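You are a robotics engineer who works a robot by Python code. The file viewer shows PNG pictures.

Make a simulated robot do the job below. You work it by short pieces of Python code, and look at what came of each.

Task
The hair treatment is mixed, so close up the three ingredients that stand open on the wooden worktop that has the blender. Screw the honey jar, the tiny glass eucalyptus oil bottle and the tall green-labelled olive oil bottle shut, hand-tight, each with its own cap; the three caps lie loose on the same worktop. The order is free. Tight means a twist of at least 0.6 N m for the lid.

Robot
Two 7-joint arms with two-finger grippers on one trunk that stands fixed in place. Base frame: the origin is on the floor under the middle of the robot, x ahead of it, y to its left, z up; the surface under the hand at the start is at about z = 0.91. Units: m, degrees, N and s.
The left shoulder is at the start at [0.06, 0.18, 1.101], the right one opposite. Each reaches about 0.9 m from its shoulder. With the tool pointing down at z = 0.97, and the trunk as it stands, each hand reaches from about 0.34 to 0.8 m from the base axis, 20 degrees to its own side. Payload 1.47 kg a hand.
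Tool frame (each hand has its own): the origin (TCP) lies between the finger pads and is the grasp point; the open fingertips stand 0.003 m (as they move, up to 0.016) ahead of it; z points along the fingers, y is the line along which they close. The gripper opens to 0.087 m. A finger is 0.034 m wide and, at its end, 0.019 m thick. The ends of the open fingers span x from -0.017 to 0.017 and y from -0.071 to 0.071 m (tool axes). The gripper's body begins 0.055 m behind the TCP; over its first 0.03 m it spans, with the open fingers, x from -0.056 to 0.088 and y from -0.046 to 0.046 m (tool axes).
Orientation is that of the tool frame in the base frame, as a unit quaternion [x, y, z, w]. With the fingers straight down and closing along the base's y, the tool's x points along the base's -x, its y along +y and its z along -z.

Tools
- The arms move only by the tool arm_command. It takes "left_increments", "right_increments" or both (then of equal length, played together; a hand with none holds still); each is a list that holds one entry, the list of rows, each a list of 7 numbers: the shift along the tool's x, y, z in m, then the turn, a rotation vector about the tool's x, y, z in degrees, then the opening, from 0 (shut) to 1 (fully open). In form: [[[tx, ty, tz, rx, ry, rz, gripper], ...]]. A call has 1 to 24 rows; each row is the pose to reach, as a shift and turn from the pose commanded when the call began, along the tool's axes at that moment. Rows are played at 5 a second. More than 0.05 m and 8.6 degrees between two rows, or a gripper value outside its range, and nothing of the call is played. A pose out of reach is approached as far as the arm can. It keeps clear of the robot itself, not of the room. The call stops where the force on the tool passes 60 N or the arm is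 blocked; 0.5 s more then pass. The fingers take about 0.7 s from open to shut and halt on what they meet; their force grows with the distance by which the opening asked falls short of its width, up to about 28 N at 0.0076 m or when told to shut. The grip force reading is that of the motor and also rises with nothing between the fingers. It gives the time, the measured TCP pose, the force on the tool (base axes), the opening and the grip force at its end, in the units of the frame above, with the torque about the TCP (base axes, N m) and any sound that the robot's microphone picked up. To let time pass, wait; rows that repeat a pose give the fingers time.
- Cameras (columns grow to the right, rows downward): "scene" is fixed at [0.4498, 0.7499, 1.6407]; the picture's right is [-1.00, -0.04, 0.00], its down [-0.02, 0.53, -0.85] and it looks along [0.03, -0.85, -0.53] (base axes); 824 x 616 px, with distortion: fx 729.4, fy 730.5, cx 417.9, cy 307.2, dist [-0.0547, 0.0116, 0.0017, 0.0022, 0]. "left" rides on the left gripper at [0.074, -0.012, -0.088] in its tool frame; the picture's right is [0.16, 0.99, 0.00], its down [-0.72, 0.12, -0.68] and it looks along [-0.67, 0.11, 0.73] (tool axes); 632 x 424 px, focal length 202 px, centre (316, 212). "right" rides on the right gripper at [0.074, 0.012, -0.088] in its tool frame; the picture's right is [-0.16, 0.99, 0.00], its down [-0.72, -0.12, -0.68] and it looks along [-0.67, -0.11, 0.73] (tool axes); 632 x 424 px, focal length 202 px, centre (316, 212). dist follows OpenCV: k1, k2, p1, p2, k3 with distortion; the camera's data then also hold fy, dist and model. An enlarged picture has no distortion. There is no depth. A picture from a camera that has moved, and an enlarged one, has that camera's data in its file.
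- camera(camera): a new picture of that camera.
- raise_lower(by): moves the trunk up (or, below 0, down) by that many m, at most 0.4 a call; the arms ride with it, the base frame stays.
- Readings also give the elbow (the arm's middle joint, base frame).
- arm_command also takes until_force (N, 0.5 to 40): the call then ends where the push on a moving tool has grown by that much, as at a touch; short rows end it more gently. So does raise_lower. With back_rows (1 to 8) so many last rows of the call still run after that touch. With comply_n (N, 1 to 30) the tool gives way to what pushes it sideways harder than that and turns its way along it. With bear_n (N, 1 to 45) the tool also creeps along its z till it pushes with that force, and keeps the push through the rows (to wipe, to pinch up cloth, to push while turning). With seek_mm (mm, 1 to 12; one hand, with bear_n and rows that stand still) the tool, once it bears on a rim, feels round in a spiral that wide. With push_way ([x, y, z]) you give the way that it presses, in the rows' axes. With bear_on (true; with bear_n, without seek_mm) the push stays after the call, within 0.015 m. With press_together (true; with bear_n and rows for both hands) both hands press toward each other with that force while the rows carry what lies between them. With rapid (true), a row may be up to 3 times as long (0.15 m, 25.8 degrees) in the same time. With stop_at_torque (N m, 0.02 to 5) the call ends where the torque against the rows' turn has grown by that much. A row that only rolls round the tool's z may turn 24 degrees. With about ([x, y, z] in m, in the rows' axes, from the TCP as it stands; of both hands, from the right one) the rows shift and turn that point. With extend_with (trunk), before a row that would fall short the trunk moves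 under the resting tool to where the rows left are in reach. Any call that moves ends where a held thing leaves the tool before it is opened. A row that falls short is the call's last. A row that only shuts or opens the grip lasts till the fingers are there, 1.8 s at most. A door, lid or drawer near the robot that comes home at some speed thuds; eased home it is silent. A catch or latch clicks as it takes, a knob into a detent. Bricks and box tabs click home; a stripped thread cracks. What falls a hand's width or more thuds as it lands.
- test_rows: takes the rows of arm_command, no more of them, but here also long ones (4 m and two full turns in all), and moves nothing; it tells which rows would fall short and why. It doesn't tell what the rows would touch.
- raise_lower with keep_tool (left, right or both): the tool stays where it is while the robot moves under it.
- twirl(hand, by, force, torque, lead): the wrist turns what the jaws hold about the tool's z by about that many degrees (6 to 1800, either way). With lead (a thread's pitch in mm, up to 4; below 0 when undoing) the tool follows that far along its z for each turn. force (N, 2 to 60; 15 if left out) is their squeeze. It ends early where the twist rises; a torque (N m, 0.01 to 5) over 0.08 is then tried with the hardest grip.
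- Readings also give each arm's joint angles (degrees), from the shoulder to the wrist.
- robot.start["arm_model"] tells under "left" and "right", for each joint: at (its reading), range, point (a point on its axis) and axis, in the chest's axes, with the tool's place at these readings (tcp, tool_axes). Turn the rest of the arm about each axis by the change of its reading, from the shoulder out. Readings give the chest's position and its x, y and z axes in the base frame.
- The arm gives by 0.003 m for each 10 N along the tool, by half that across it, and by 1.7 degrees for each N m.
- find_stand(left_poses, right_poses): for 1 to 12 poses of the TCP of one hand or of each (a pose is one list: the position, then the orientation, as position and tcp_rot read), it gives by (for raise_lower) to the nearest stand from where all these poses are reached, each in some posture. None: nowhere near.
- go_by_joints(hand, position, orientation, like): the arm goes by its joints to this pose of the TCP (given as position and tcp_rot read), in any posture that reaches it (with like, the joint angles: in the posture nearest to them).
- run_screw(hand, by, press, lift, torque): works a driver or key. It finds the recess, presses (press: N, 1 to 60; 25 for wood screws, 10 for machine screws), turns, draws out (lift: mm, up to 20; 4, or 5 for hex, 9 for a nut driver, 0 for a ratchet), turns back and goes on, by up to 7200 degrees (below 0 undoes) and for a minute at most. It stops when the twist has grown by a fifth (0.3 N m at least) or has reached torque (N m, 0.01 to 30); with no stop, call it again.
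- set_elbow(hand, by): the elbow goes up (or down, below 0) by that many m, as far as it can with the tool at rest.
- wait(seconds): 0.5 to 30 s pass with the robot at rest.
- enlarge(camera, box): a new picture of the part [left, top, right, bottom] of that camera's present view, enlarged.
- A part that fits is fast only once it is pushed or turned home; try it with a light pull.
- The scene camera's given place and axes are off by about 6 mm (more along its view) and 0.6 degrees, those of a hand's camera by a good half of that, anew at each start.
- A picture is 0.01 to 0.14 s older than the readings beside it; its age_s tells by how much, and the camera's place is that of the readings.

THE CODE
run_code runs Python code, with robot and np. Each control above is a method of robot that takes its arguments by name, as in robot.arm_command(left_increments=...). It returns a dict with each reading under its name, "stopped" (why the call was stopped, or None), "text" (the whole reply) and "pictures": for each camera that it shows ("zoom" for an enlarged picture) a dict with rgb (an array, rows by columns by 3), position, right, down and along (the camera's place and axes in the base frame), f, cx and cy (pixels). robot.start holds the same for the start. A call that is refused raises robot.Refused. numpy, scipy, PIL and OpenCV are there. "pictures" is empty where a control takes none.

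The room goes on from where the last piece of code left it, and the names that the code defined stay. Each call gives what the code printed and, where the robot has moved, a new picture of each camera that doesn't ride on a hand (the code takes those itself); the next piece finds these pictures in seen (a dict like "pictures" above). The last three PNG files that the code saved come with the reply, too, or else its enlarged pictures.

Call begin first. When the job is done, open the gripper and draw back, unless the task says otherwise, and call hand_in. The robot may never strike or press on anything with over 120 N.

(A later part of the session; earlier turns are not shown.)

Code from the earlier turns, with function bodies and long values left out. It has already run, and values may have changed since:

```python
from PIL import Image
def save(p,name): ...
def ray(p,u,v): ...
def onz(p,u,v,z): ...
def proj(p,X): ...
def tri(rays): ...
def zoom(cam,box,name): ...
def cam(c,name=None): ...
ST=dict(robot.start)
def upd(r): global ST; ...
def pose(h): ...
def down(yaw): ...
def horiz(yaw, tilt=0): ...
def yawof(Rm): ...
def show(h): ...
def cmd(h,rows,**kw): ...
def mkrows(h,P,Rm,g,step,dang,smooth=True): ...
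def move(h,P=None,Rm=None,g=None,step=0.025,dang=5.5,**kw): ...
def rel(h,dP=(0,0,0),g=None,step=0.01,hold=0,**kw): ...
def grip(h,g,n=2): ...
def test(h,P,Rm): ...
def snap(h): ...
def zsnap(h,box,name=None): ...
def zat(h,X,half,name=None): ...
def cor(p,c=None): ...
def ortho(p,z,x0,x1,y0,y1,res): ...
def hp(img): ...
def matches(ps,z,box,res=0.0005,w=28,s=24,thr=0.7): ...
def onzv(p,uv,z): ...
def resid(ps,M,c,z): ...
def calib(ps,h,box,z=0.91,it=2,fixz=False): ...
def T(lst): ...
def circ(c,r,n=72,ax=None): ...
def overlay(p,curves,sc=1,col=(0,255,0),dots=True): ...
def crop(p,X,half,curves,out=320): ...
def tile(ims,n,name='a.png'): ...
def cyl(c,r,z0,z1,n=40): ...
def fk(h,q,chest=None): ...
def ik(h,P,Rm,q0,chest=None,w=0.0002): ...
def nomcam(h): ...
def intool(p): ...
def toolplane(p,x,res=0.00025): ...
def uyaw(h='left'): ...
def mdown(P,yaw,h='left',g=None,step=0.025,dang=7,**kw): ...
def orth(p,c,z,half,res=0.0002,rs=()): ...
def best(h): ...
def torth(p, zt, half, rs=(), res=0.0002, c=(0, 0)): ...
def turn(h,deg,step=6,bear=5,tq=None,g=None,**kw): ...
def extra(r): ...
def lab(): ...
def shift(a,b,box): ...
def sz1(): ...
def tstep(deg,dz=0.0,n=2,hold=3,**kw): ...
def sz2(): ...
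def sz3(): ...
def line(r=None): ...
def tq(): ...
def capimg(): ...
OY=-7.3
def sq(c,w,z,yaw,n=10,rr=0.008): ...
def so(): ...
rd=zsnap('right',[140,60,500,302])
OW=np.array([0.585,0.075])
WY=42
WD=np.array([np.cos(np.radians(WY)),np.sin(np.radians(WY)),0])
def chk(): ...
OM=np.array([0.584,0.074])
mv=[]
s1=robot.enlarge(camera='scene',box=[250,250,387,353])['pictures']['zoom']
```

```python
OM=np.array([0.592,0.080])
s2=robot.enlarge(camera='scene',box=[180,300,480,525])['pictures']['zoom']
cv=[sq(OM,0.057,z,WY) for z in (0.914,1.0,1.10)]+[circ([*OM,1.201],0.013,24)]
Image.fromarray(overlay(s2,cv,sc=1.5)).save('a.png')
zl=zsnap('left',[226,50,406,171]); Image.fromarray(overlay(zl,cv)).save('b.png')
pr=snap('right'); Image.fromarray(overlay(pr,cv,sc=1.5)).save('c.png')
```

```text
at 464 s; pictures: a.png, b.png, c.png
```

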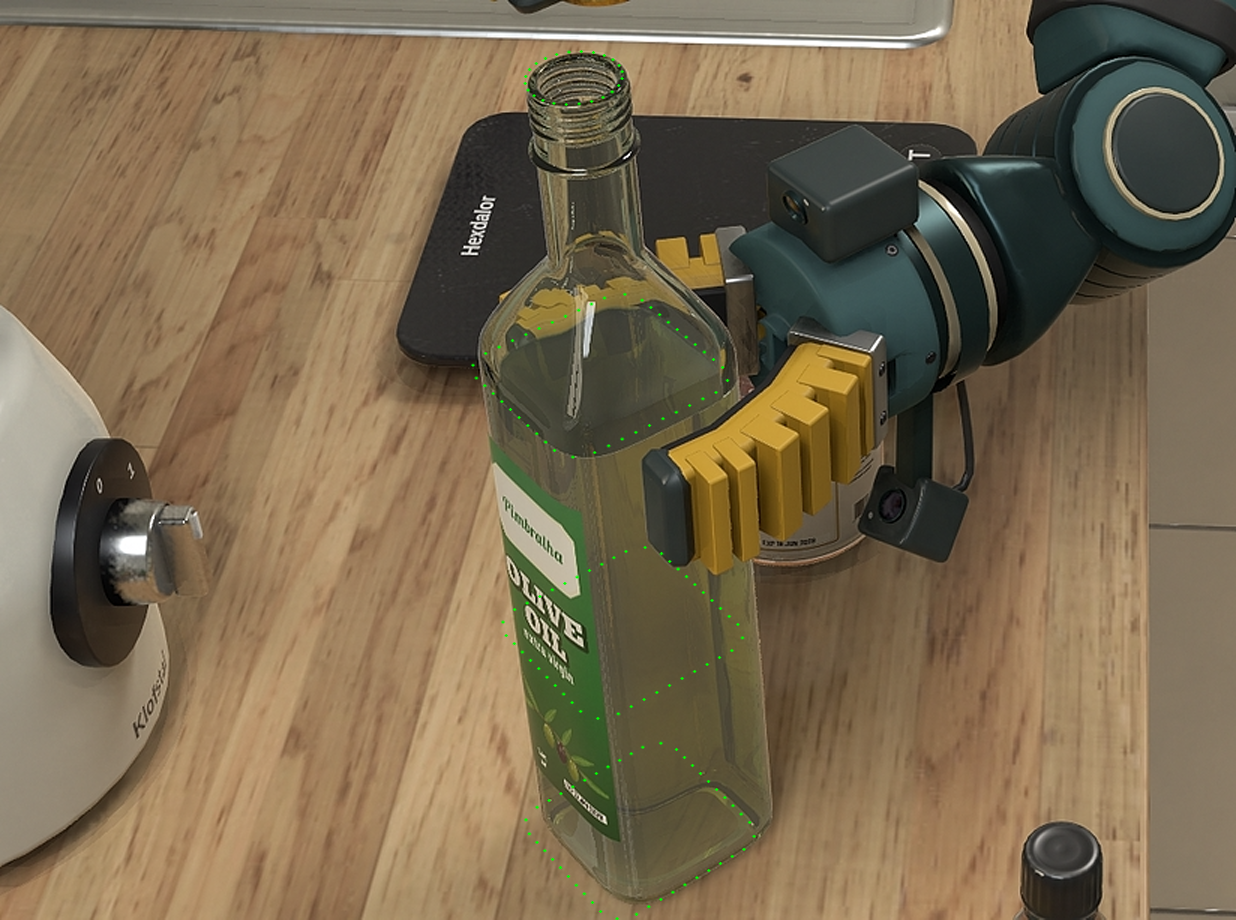

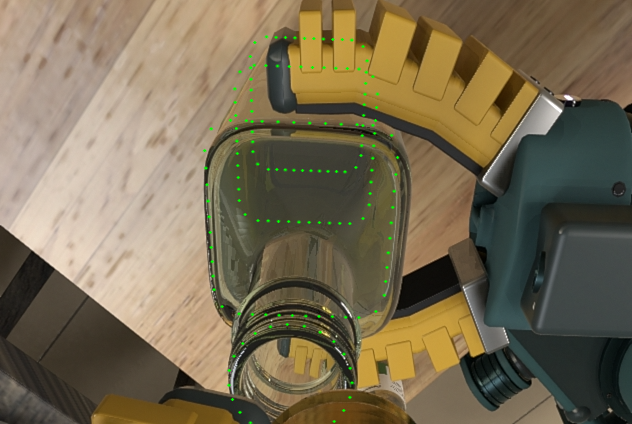

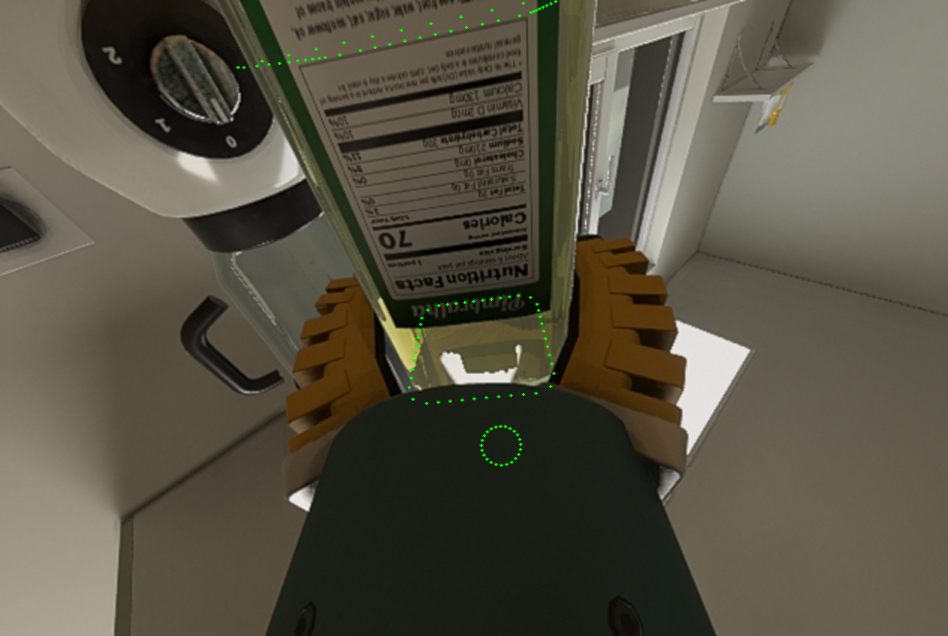

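```python
cmd('right',[[0.0004*k,0,0,0,-0.3*k,0,0] for k in (1,2,3,3,3,3)],about=[0.163,0,0]); show('right')
mdown([0.5885,0.0768,1.24],125,step=0.005); upd(robot.wait(seconds=0.5)); show('left'); show('right'); P,Rb=best('left'); print(P)
s2=robot.enlarge(camera='scene',box=[180,300,480,525])['pictures']['zoom']
OM=np.array([0.5887,0.077])
cv=[sq(OM,0.057,z,WY) for z in (0.914,1.0,1.10)]+[circ([*OM,1.201],0.013,24)]
Image.fromarray(overlay(s2,cv,sc=1.2)).save('c.png')
z=zsnap('left',[256,110,376,190]); s1=robot.enlarge(camera='scene',box=[250,260,387,363])['pictures']['zoom']; save(s1,'b.png')
tile([torth(z,P[2]-1.201,0.025,res=0.000125,rs=[0.0105,0.013]),orth(s1,P[:2],1.201,0.025,res=0.000125,rs=[0.0105,0.013]),orth(s1,P[:2],P[2]+0.0015,0.025,res=0.000125,rs=[0.0155])],3)
```

```text
right t 465.0 p [0.5866 0.0766 1.0756] z [0.7411 0.6714 0.0058] yaw 42.2 F [-1.1, 0.7, 0.0] T [0.0, -0.03, -0.01] open 0.0649 gf 18.7 q [22.1, 54.8, 46.2, 121.9, -22.2, -48.4, -44.3] stop None
left t 466.4 p [0.5883 0.0754 1.2399] z [ 0.0045 -0.0001 -1.    ] yaw 124.7 F [-0.4, 0.1, 0.1] T [0.05, 0.0, 0.01] open 0.0256 gf 18.5 q [-39.7, 36.3, -32.7, 64.3, -1.0, 88.2, 136.6] stop None
right t 466.4 p [0.5866 0.0766 1.0756] z [0.7407 0.6717 0.0071] yaw 42.2 F [-1.5, -0.6, 0.1] T [0.01, -0.04, 0.02] open 0.0649 gf 18.6 q [22.1, 54.8, 46.2, 121.9, -22.2, -48.4, -44.3] stop None
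[0.5885 0.0759 1.2405]
at 466 s; pictures: scene, c.png, b.png, a.png
```

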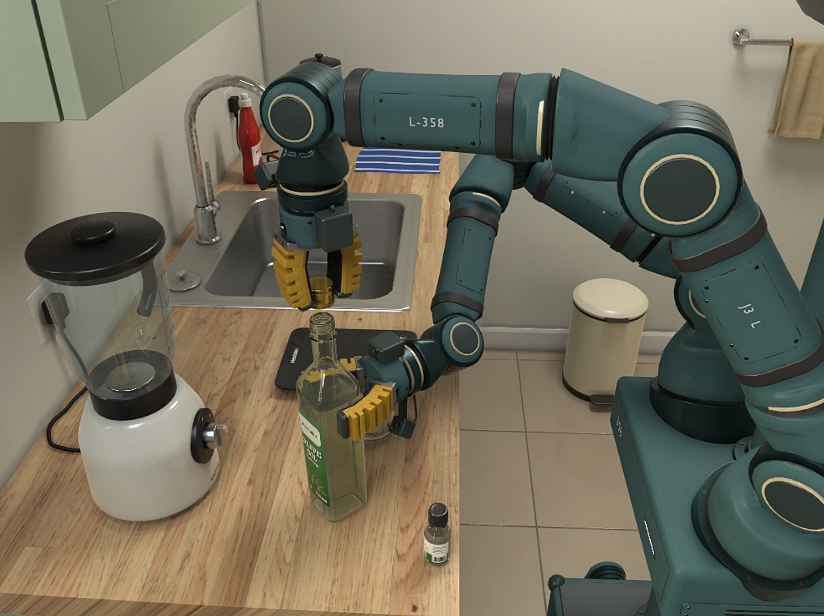

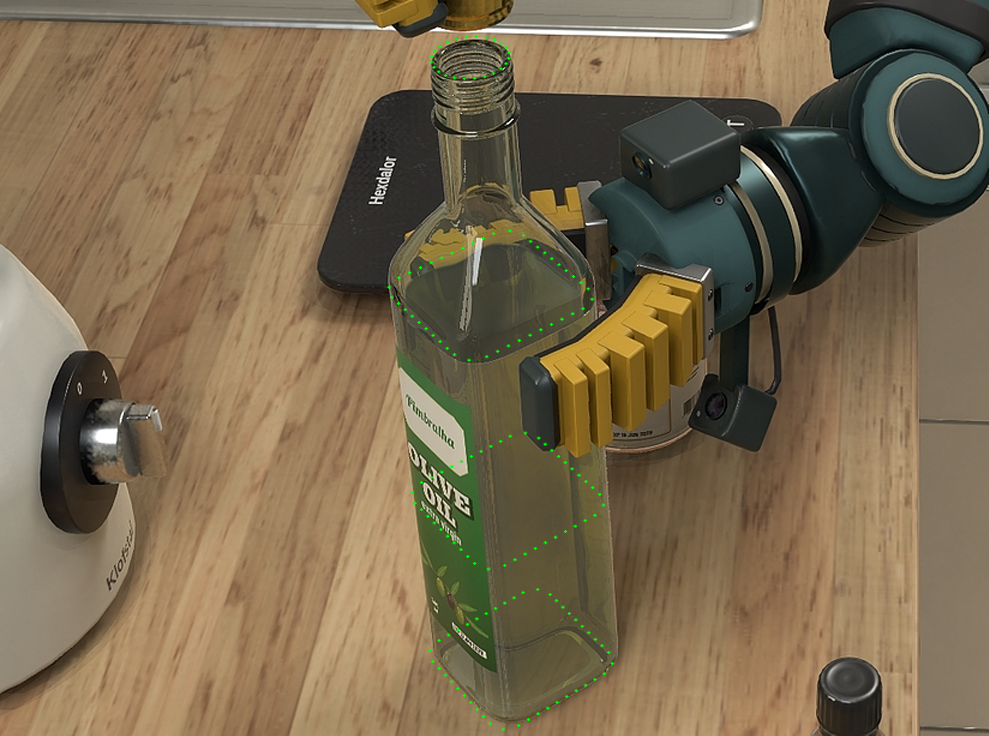

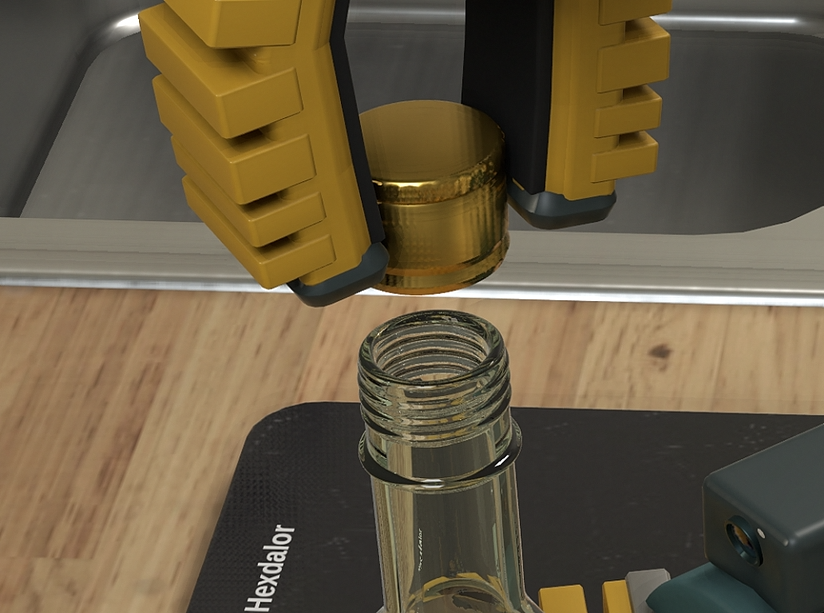

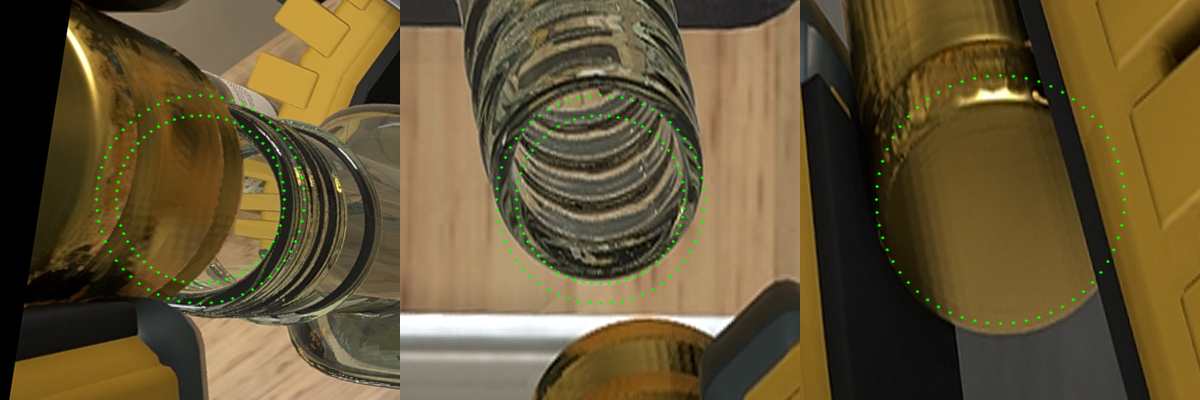

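```python
def sz4(): return robot.enlarge(camera='scene',box=[250,275,387,378])['pictures']['zoom']
rel('left',[0.0,0.0009,-0.018],step=0.004,hold=1); show('left')
a=sz4(); za=zsnap('left',[246,120,386,214])
r=rel('left',[0,0,-0.022],step=0.001,until_force=2.5); show('left'); show('right'); print(best('left')[0])
b=sz4(); zb=zsnap('left',[246,120,386,214])
tile([a['rgb'],b['rgb']],2); tile([za['rgb'],zb['rgb']],2,'b.png')
```

```text
left t 467.9 p [0.5872 0.0772 1.2215] z [ 0.0045 -0.0001 -1.    ] yaw 124.7 F [0.0, 0.0, 0.3] T [0.02, 0.0, 0.0] open 0.0256 gf 18.4 q [-39.8, 36.0, -32.8, 67.8, -1.1, 84.9, 136.5] stop None
left t 469.9 p [0.5886 0.0772 1.2168] z [ 0.0035 -0.0019 -1.    ] yaw 124.7 F [0.1, -0.7, 0.8] T [0.0, 0.0, -0.05] open 0.0256 gf 18.6 q [-39.8, 36.0, -32.8, 68.5, -1.1, 84.1, 136.5] stop stopped in row 8 (left hand): the force on the tool changed by as much as was asked; the commanded pose now lies on the row's line, as far along as the tool got
right t 469.9 p [0.5866 0.0765 1.0756] z [0.7407 0.6717 0.0071] yaw 42.2 F [-0.9, 0.6, -3.3] T [0.07, -0.08, 0.03] open 0.0649 gf 18.5 q [22.1, 54.7, 46.2, 121.9, -22.2, -48.4, -44.3] stop stopped in row 8 (left hand): the force on the tool changed by as much as was asked; the commanded pose now lies on the row's line, as far along as the tool got
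[0.5892 0.0769 1.2169]
at 470 s; pictures: scene, a.png, b.png
```

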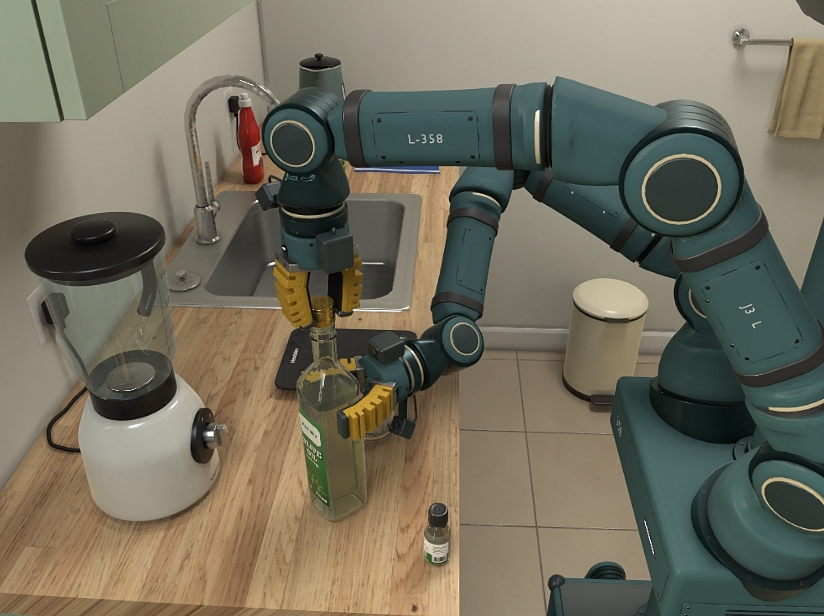

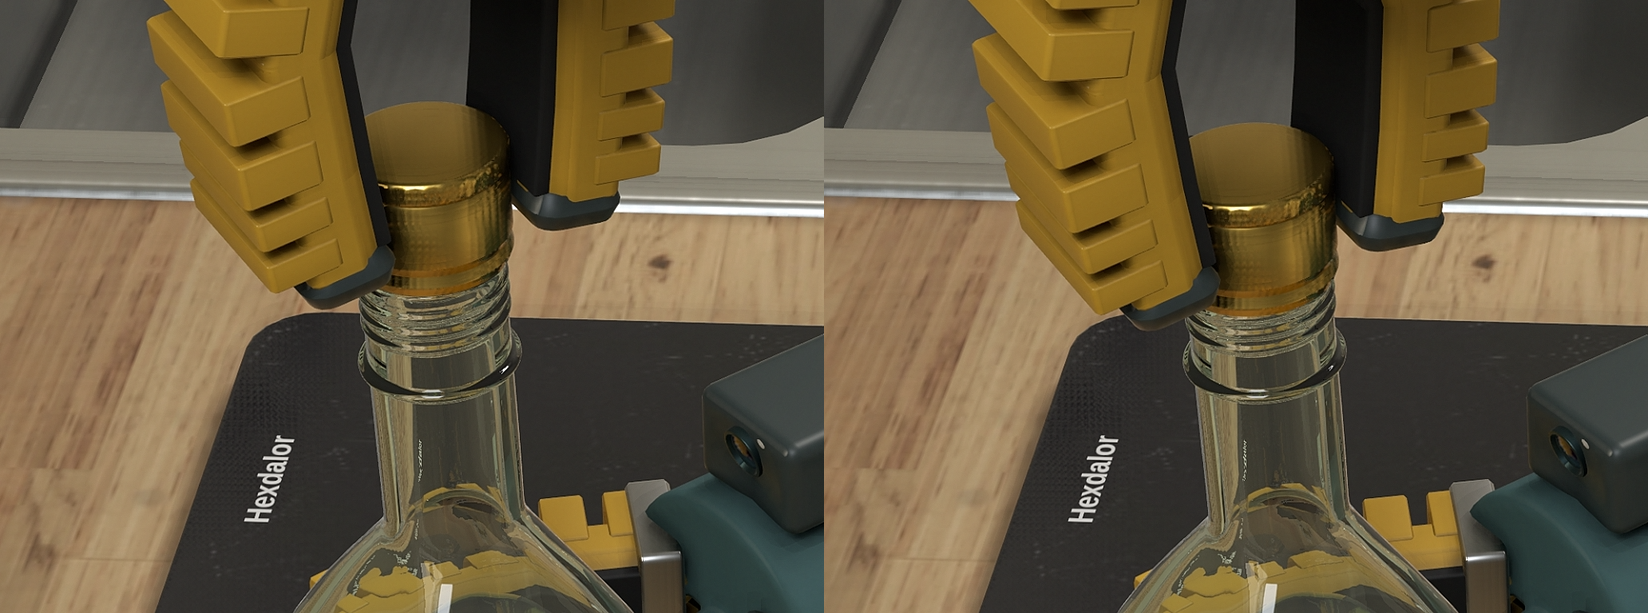

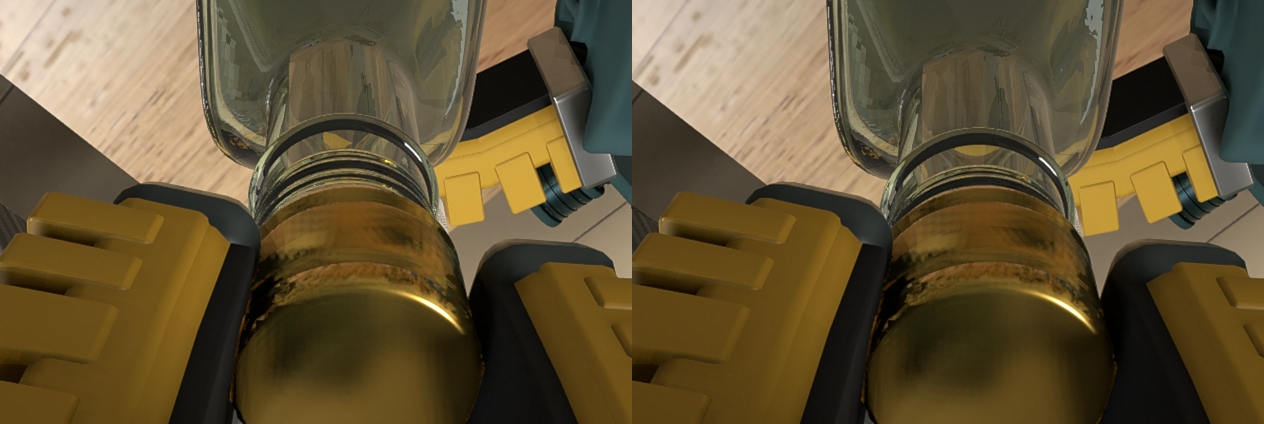

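```python
P,Rb=best('left')
z=zsnap('left',[266,135,371,205])
ims=[torth(z,zt,0.025,res=0.0001,rs=[0.0153]) for zt in (0.0345,0.0185,-0.0015)]
ims+=[orth(b,P[:2],P[2]-zt,0.025,res=0.0001,rs=[0.0153]) for zt in (0.0345,0.0185,-0.0015)]
tile(ims,3)
```

```text
at 470 s; pictures: a.png
```

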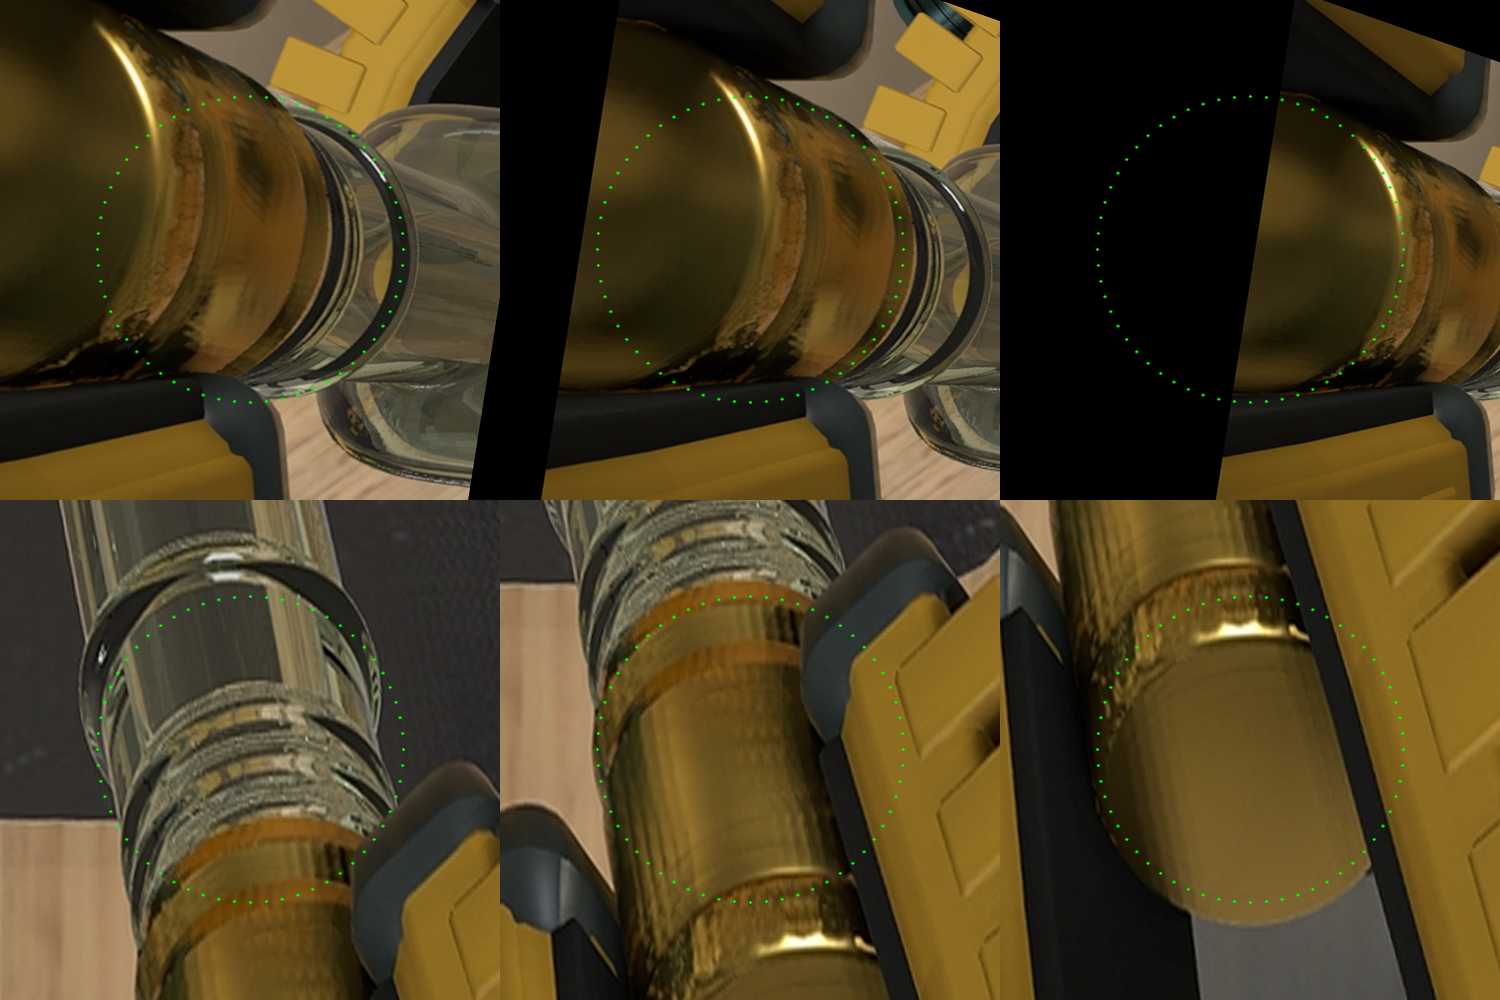

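```python
rel('left',[0,0,0.0025],step=0.002,hold=1)
rel('left',[-0.0006,0.0009,0],step=0.002,hold=2); show('left')
r=rel('left',[0,0,-0.018],step=0.0008,until_force=4); show('left'); show('right'); print(best('left')[0])
b2=sz4(); zb2=zsnap('left',[246,120,386,214])
tile([b['rgb'],b2['rgb']],2); tile([zb['rgb'],zb2['rgb']],2,'b.png')
```

```text
left t 471.2 p [0.5889 0.0782 1.2191] z [ 0.0035 -0.0019 -1.    ] yaw 124.7 F [0.4, 0.8, 0.0] T [0.0, 0.02, -0.03] open 0.0256 gf 18.8 q [-39.8, 35.9, -32.8, 68.3, -1.1, 84.5, 136.5] stop None
left t 476.5 p [0.5891 0.0782 1.2034] z [ 0.0035 -0.0019 -1.    ] yaw 124.7 F [-0.4, -0.1, 0.7] T [0.01, -0.01, 0.02] open 0.0258 gf 19.2 q [-39.7, 35.9, -32.8, 70.8, -1.1, 81.9, 136.4] stop stopped in row 23 (left hand): the force on the tool changed by as much as was asked; the commanded pose now lies on the row's line, as far along as the tool got
right t 476.5 p [0.587  0.0765 1.0755] z [0.7411 0.6714 0.0084] yaw 42.2 F [0.1, 0.6, -5.1] T [0.0, -0.02, 0.01] open 0.0649 gf 17.8 q [22.1, 54.7, 46.2, 121.9, -22.2, -48.4, -44.2] stop stopped in row 23 (left hand): the force on the tool changed by as much as was asked; the commanded pose now lies on the row's line, as far along as the tool got
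[0.5884 0.0784 1.2033]
at 476 s; pictures: scene, a.png, b.png
```

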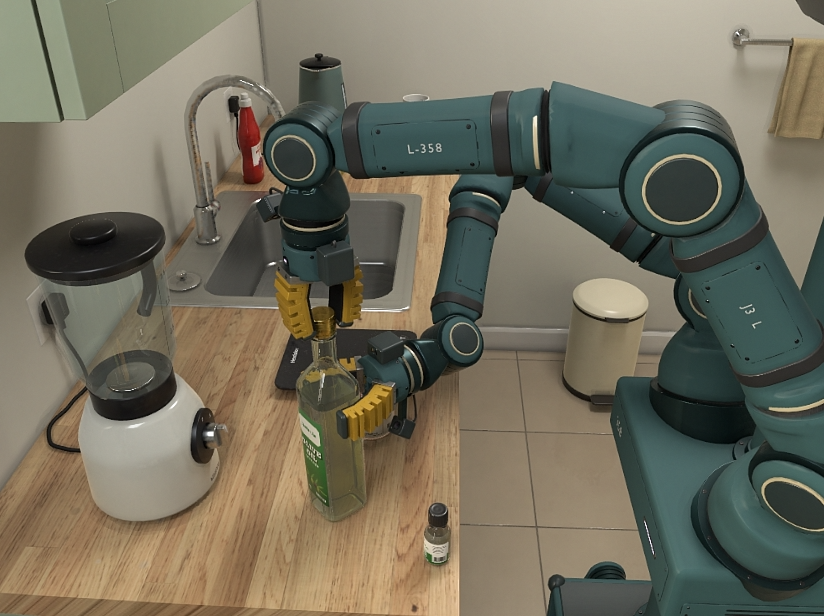

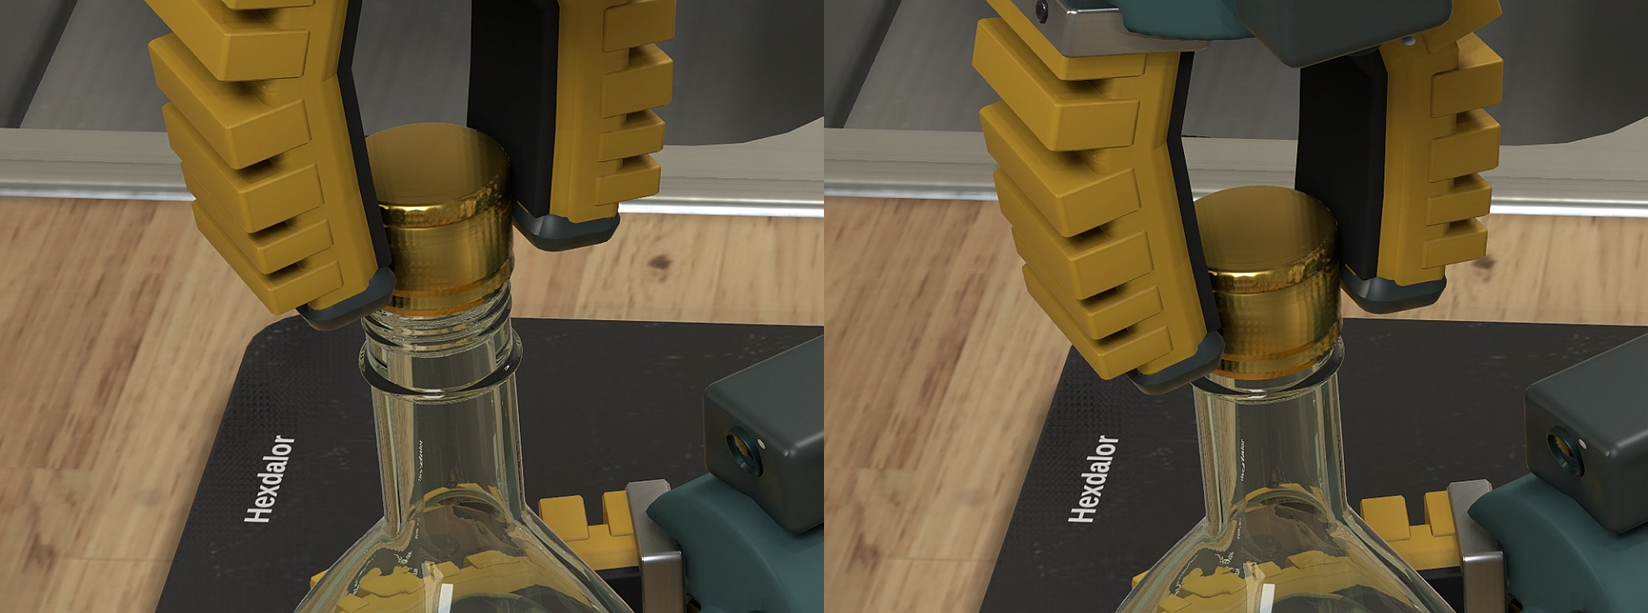

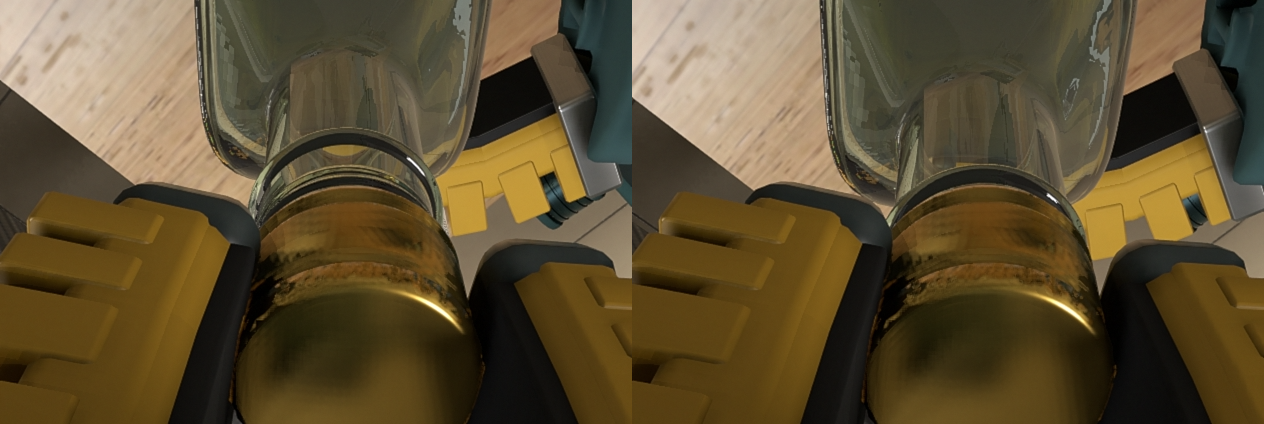

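```python
for i in range(6):
    r=turn('left',35,step=5,bear=3.5,tq=0.15); line(r)
    if r['stopped'] or ST['left_torque'][2]>0.14: break
if not r['stopped']:
    for i in range(8):
        r=tstep(10,dz=0.0001,n=2,hold=4)
        if tq()>0.11 or r['stopped']: break
b3=sz4(); zb3=zsnap('left',[246,120,386,214]); tile([b2['rgb'],b3['rgb']],2); tile([zb2['rgb'],zb3['rgb']],2,'b.png'); show('left')
```

```text
yaw 90.0 p [0.5883, 0.0775, 1.2029] LF [1.1, 0.9, 3.4] LT [-0.08, -0.02, 0.05] RF [-2.7, -0.8, -6.3] RT [0.06, -0.17, -0.06] op 0.0265 0.0649 rz 1.0754 ry 42.2 None []
yaw 55.0 p [0.5882, 0.0779, 1.2025] LF [1.0, -0.4, 2.1] LT [0.03, -0.01, 0.03] RF [-2.4, 0.9, -6.9] RT [0.01, -0.2, -0.02] op 0.0265 0.0649 rz 1.0754 ry 42.2 None []
yaw 19.9 p [0.5891, 0.0771, 1.2029] LF [3.5, -1.5, 3.0] LT [-0.02, -0.03, 0.02] RF [-4.2, 0.0, -7.2] RT [0.01, -0.22, -0.06] op 0.026 0.0645 rz 1.0761 ry 42.2 None []
yaw -14.9 p [0.5892, 0.077, 1.2025] LF [1.6, -1.9, 3.1] LT [-0.01, 0.02, 0.04] RF [-3.1, 2.8, -7.1] RT [-0.12, -0.21, -0.01] op 0.0264 0.0645 rz 1.0762 ry 42.2 None []
yaw -50.1 p [0.5886, 0.0773, 1.2024] LF [2.5, -3.2, 3.7] LT [0.01, 0.0, -0.02] RF [-1.9, 2.7, -6.9] RT [-0.15, -0.2, -0.03] op 0.0264 0.0645 rz 1.0769 ry 42.4 None []
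yaw -84.9 p [0.5889, 0.0771, 1.202] LF [1.1, -2.9, 3.9] LT [0.01, 0.0, 0.04] RF [-1.8, 2.3, -6.4] RT [-0.14, -0.14, -0.03] op 0.0264 0.0645 rz 1.0765 ry 42.3 None []
yaw -94.9 z 1.2019 LF [1.0, -3.2, 3.3] LT [-0.02, 0.02, 0.05] RF [-1.0, 4.1, -6.9] RT [-0.14, -0.08, 0.0] op 0.0264 0.0645 ry 42.2 None []
yaw -105.2 z 1.2021 LF [-0.2, -2.4, 2.5] LT [-0.01, 0.03, 0.02] RF [-0.9, 2.5, -6.7] RT [-0.13, -0.09, -0.03] op 0.0264 0.0645 ry 42.3 None []
yaw -114.9 z 1.202 LF [0.0, -2.3, 3.3] LT [-0.01, -0.01, 0.01] RF [0.1, 3.8, -6.7] RT [-0.13, -0.09, -0.02] op 0.0264 0.0645 ry 42.4 None []
yaw -124.7 z 1.2013 LF [-0.1, -2.4, 2.9] LT [-0.01, -0.04, 0.17] RF [-1.8, 4.3, -6.3] RT [-0.13, -0.06, -0.18] op 0.0261 0.0645 ry 42.0 None []
left t 492.8 p [0.5881 0.0776 1.2013] z [ 0.0036 -0.0026 -1.    ] yaw -124.7 F [-0.1, -2.4, 2.9] T [-0.01, -0.04, 0.17] open 0.0261 gf 19.5 q [-10.1, 33.5, 17.1, 71.5, -27.5, 85.7, -95.2] stop None
at 493 s; pictures: scene, a.png, b.png
```

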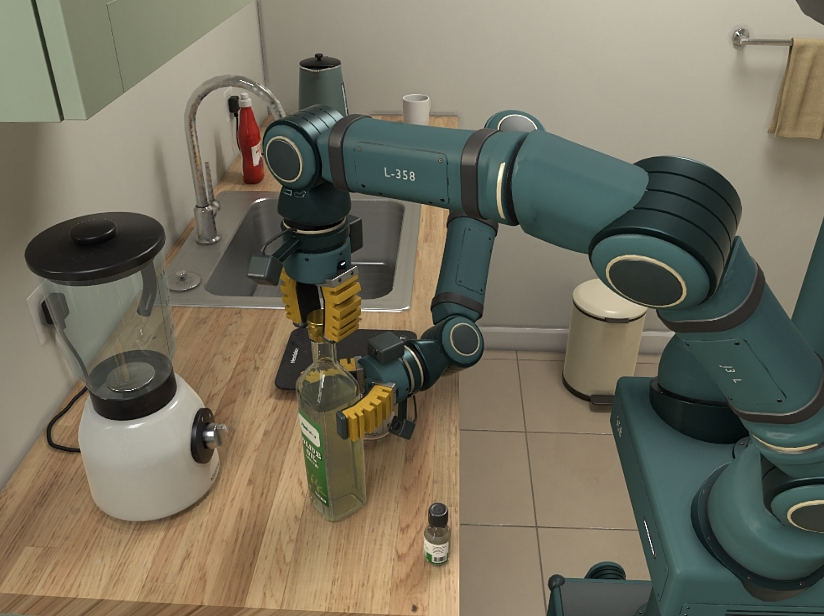

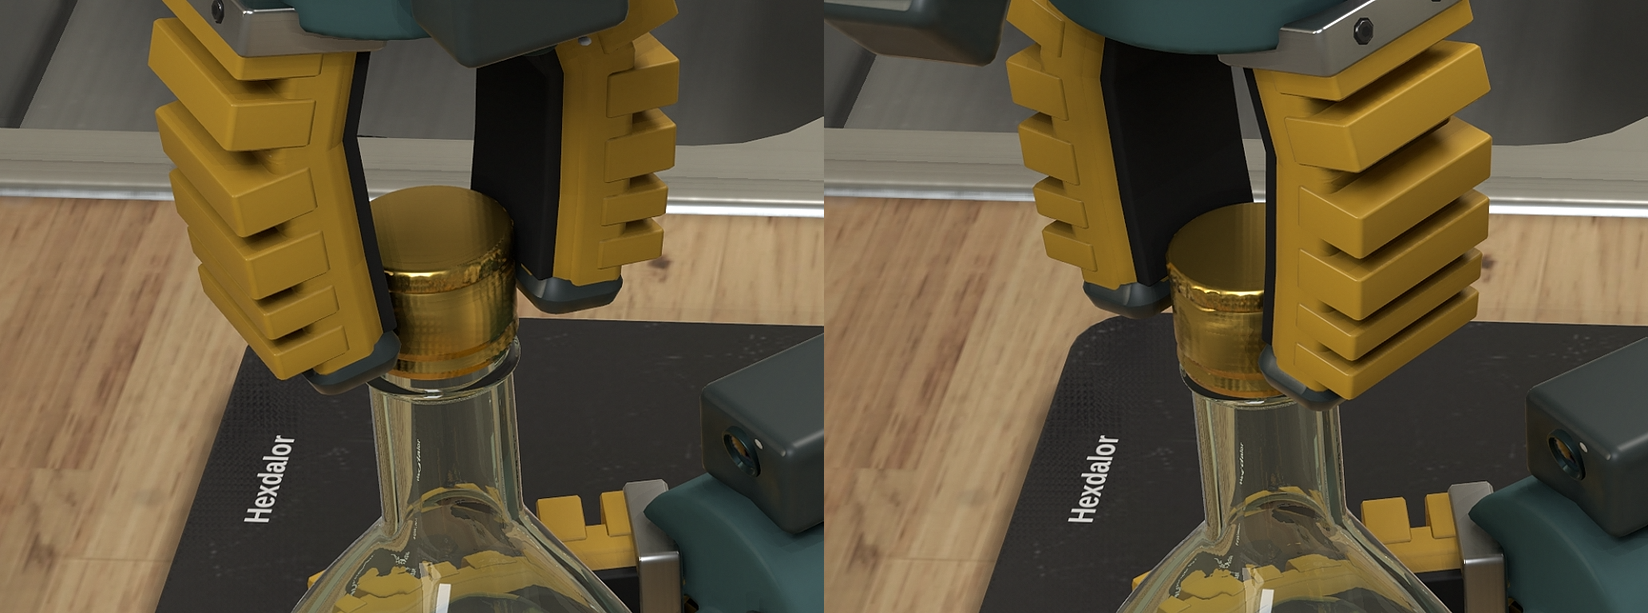

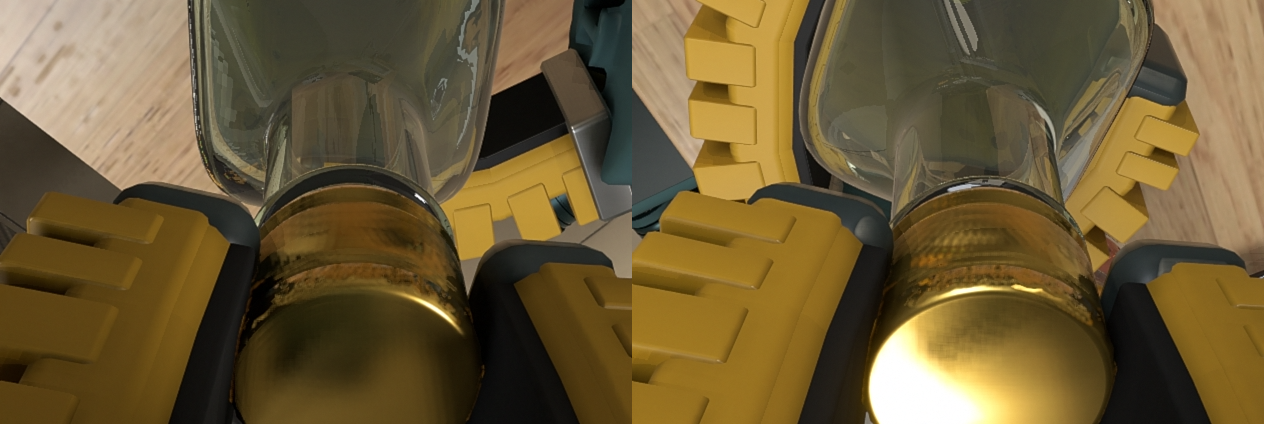

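```python
cmd('left',[[0,0,0,0,0,0,g] for g in (0.14,0.05,0,0,0)]); line()
hist=[]
for i in range(10):
    r=tstep(3.5,n=2,hold=5); hist.append(tq())
    if tq()>0.66 or r['stopped'] or extra(r) or np.linalg.norm(ST['left_wrist_force'][:2])>8: break
    if len(hist)>3 and max(hist[-3:])<max(hist[:-3])+0.02: break
b4=sz4(); zb4=zsnap('left',[246,120,386,214]); tile([b3['rgb'],b4['rgb']],2); tile([zb3['rgb'],zb4['rgb']],2,'b.png'); show('left')
```

```text
yaw -124.7 p [0.5877, 0.0776, 1.2016] LF [1.8, -1.7, 4.5] LT [0.02, -0.06, 0.06] RF [-0.6, 3.3, -6.8] RT [-0.11, -0.12, -0.12] op 0.0248 0.0645 rz 1.0766 ry 42.1 None 
yaw -128.2 z 1.2016 LF [-0.1, -2.0, 3.9] LT [0.03, 0.02, 0.23] RF [-0.4, 2.9, -7.0] RT [-0.07, -0.1, -0.2] op 0.0248 0.0647 ry 42.0 None []
yaw -131.6 z 1.2016 LF [1.4, -2.3, 2.3] LT [-0.1, 0.04, 0.25] RF [-0.4, 2.5, -6.7] RT [-0.06, -0.05, -0.23] op 0.0243 0.0647 ry 41.8 None []
yaw -135.1 z 1.2016 LF [2.0, -2.8, 3.6] LT [-0.05, 0.01, 0.25] RF [-1.3, 2.6, -6.1] RT [-0.07, -0.11, -0.29] op 0.0243 0.0647 ry 41.7 None []
yaw -138.5 z 1.2016 LF [1.8, -2.0, 2.8] LT [0.04, -0.03, 0.36] RF [-0.9, 1.7, -5.9] RT [-0.03, -0.16, -0.34] op 0.0235 0.0647 ry 41.6 None []
yaw -141.9 z 1.2014 LF [0.3, -0.8, 4.0] LT [-0.02, -0.01, 0.42] RF [-0.9, 0.3, -4.9] RT [0.02, -0.09, -0.38] op 0.0235 0.0647 ry 41.6 None []
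yaw -145.4 z 1.2024 LF [0.6, -1.2, 3.1] LT [-0.05, -0.02, 0.38] RF [-1.8, 0.6, -5.4] RT [-0.06, -0.09, -0.35] op 0.0231 0.0644 ry 41.9 None []
yaw -148.9 z 1.2024 LF [1.9, -2.0, 2.7] LT [-0.02, -0.02, 0.23] RF [-2.3, 1.6, -5.3] RT [0.06, -0.24, -0.24] op 0.0217 0.0644 ry 41.9 None []
yaw -152.2 z 1.2022 LF [2.6, -2.0, 3.2] LT [-0.05, -0.03, 0.32] RF [-2.5, 1.9, -4.8] RT [0.01, -0.12, -0.32] op 0.0228 0.0644 ry 41.7 None []
left t 506.0 p [0.588  0.0778 1.2022] z [-0.0005 -0.0063 -1.    ] yaw -152.2 F [2.6, -2.0, 3.2] T [-0.05, -0.03, 0.32] open 0.0228 gf 28.6 q [-6.9, 34.1, 22.2, 71.3, -29.9, 86.8, -121.3] stop None
at 506 s; pictures: scene, a.png, b.png
```

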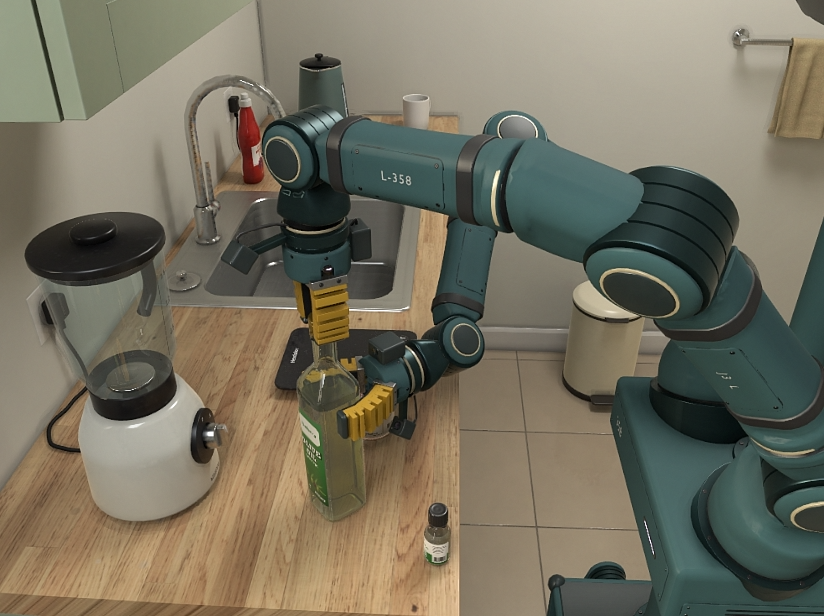

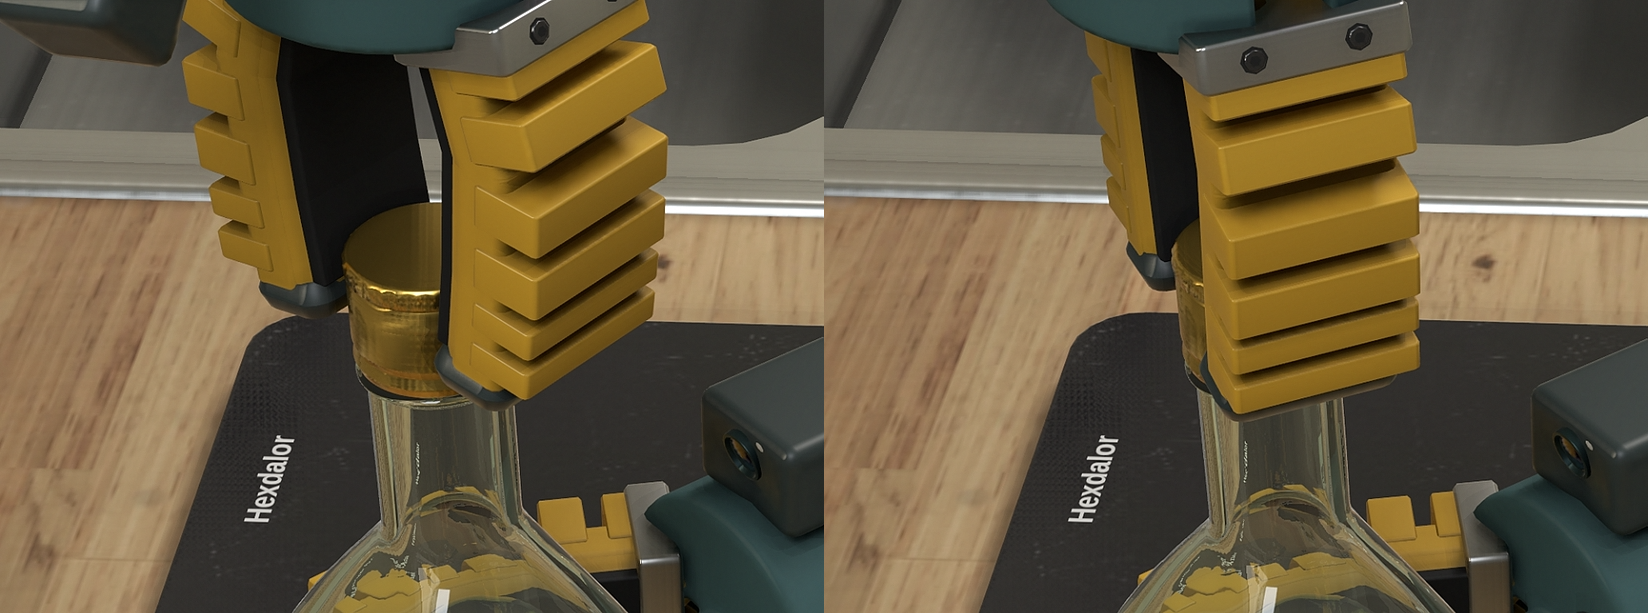

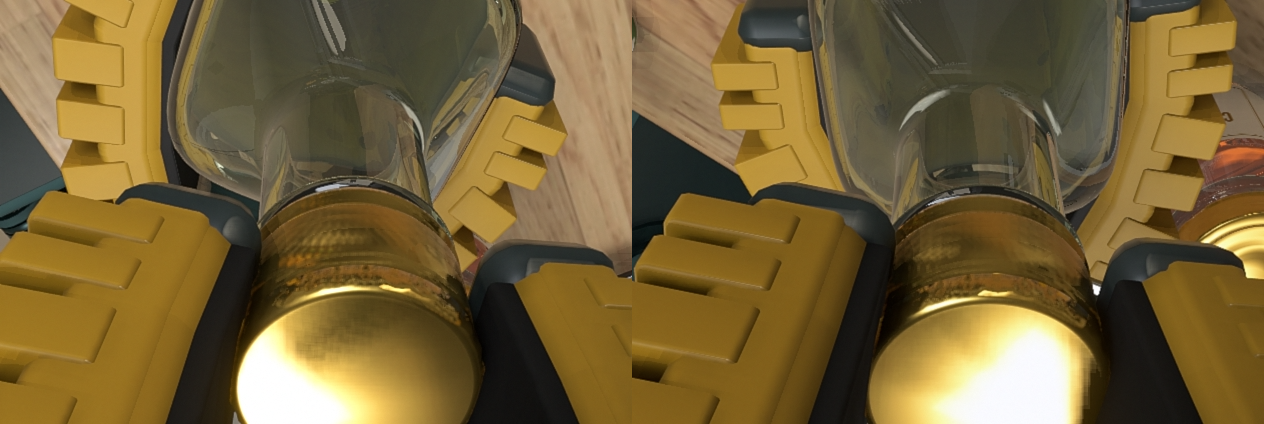

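```python
tstep(-1.5)
cmd('left',[[0,0,0,0,0,0,g] for g in (0.2,0.28,0.35,0.42,0.48,0.48)]); line()
turn('left',-100,step=8,bear=0); upd(robot.wait(seconds=0.5)); line(); P,Rb=best('left'); print(P,Rb.apply([0,0,1]))
z=zsnap('left',[246,140,386,234]); save(sz4(),'b.png')
tile([torth(z,zt,0.025,res=0.0001,rs=[0.0153]) for zt in (-0.001,-0.003)],2)
```

```text
yaw -151.6 z 1.2016 LF [0.9, -2.9, 4.1] LT [-0.05, -0.03, -0.01] RF [-0.5, 1.0, -5.0] RT [-0.02, -0.13, -0.01] op 0.0228 0.0644 ry 42.5 None []
yaw -151.8 p [0.5887, 0.077, 1.1996] LF [0.1, -0.8, 0.0] LT [0.02, 0.02, -0.03] RF [0.4, 0.0, -5.3] RT [0.01, -0.09, -0.05] op 0.0432 0.0644 rz 1.0757 ry 42.4 None 
yaw -51.4 p [0.5881, 0.0795, 1.1997] LF [0.6, 0.7, 0.0] LT [0.02, -0.03, 0.02] RF [-0.3, -0.5, -4.7] RT [0.03, -0.04, -0.02] op 0.0432 0.0644 rz 1.0757 ry 42.5 None 
[0.5877 0.0787 1.1994] [-0.0004 -0.0032 -1.    ]
at 513 s; pictures: scene, b.png, a.png
```

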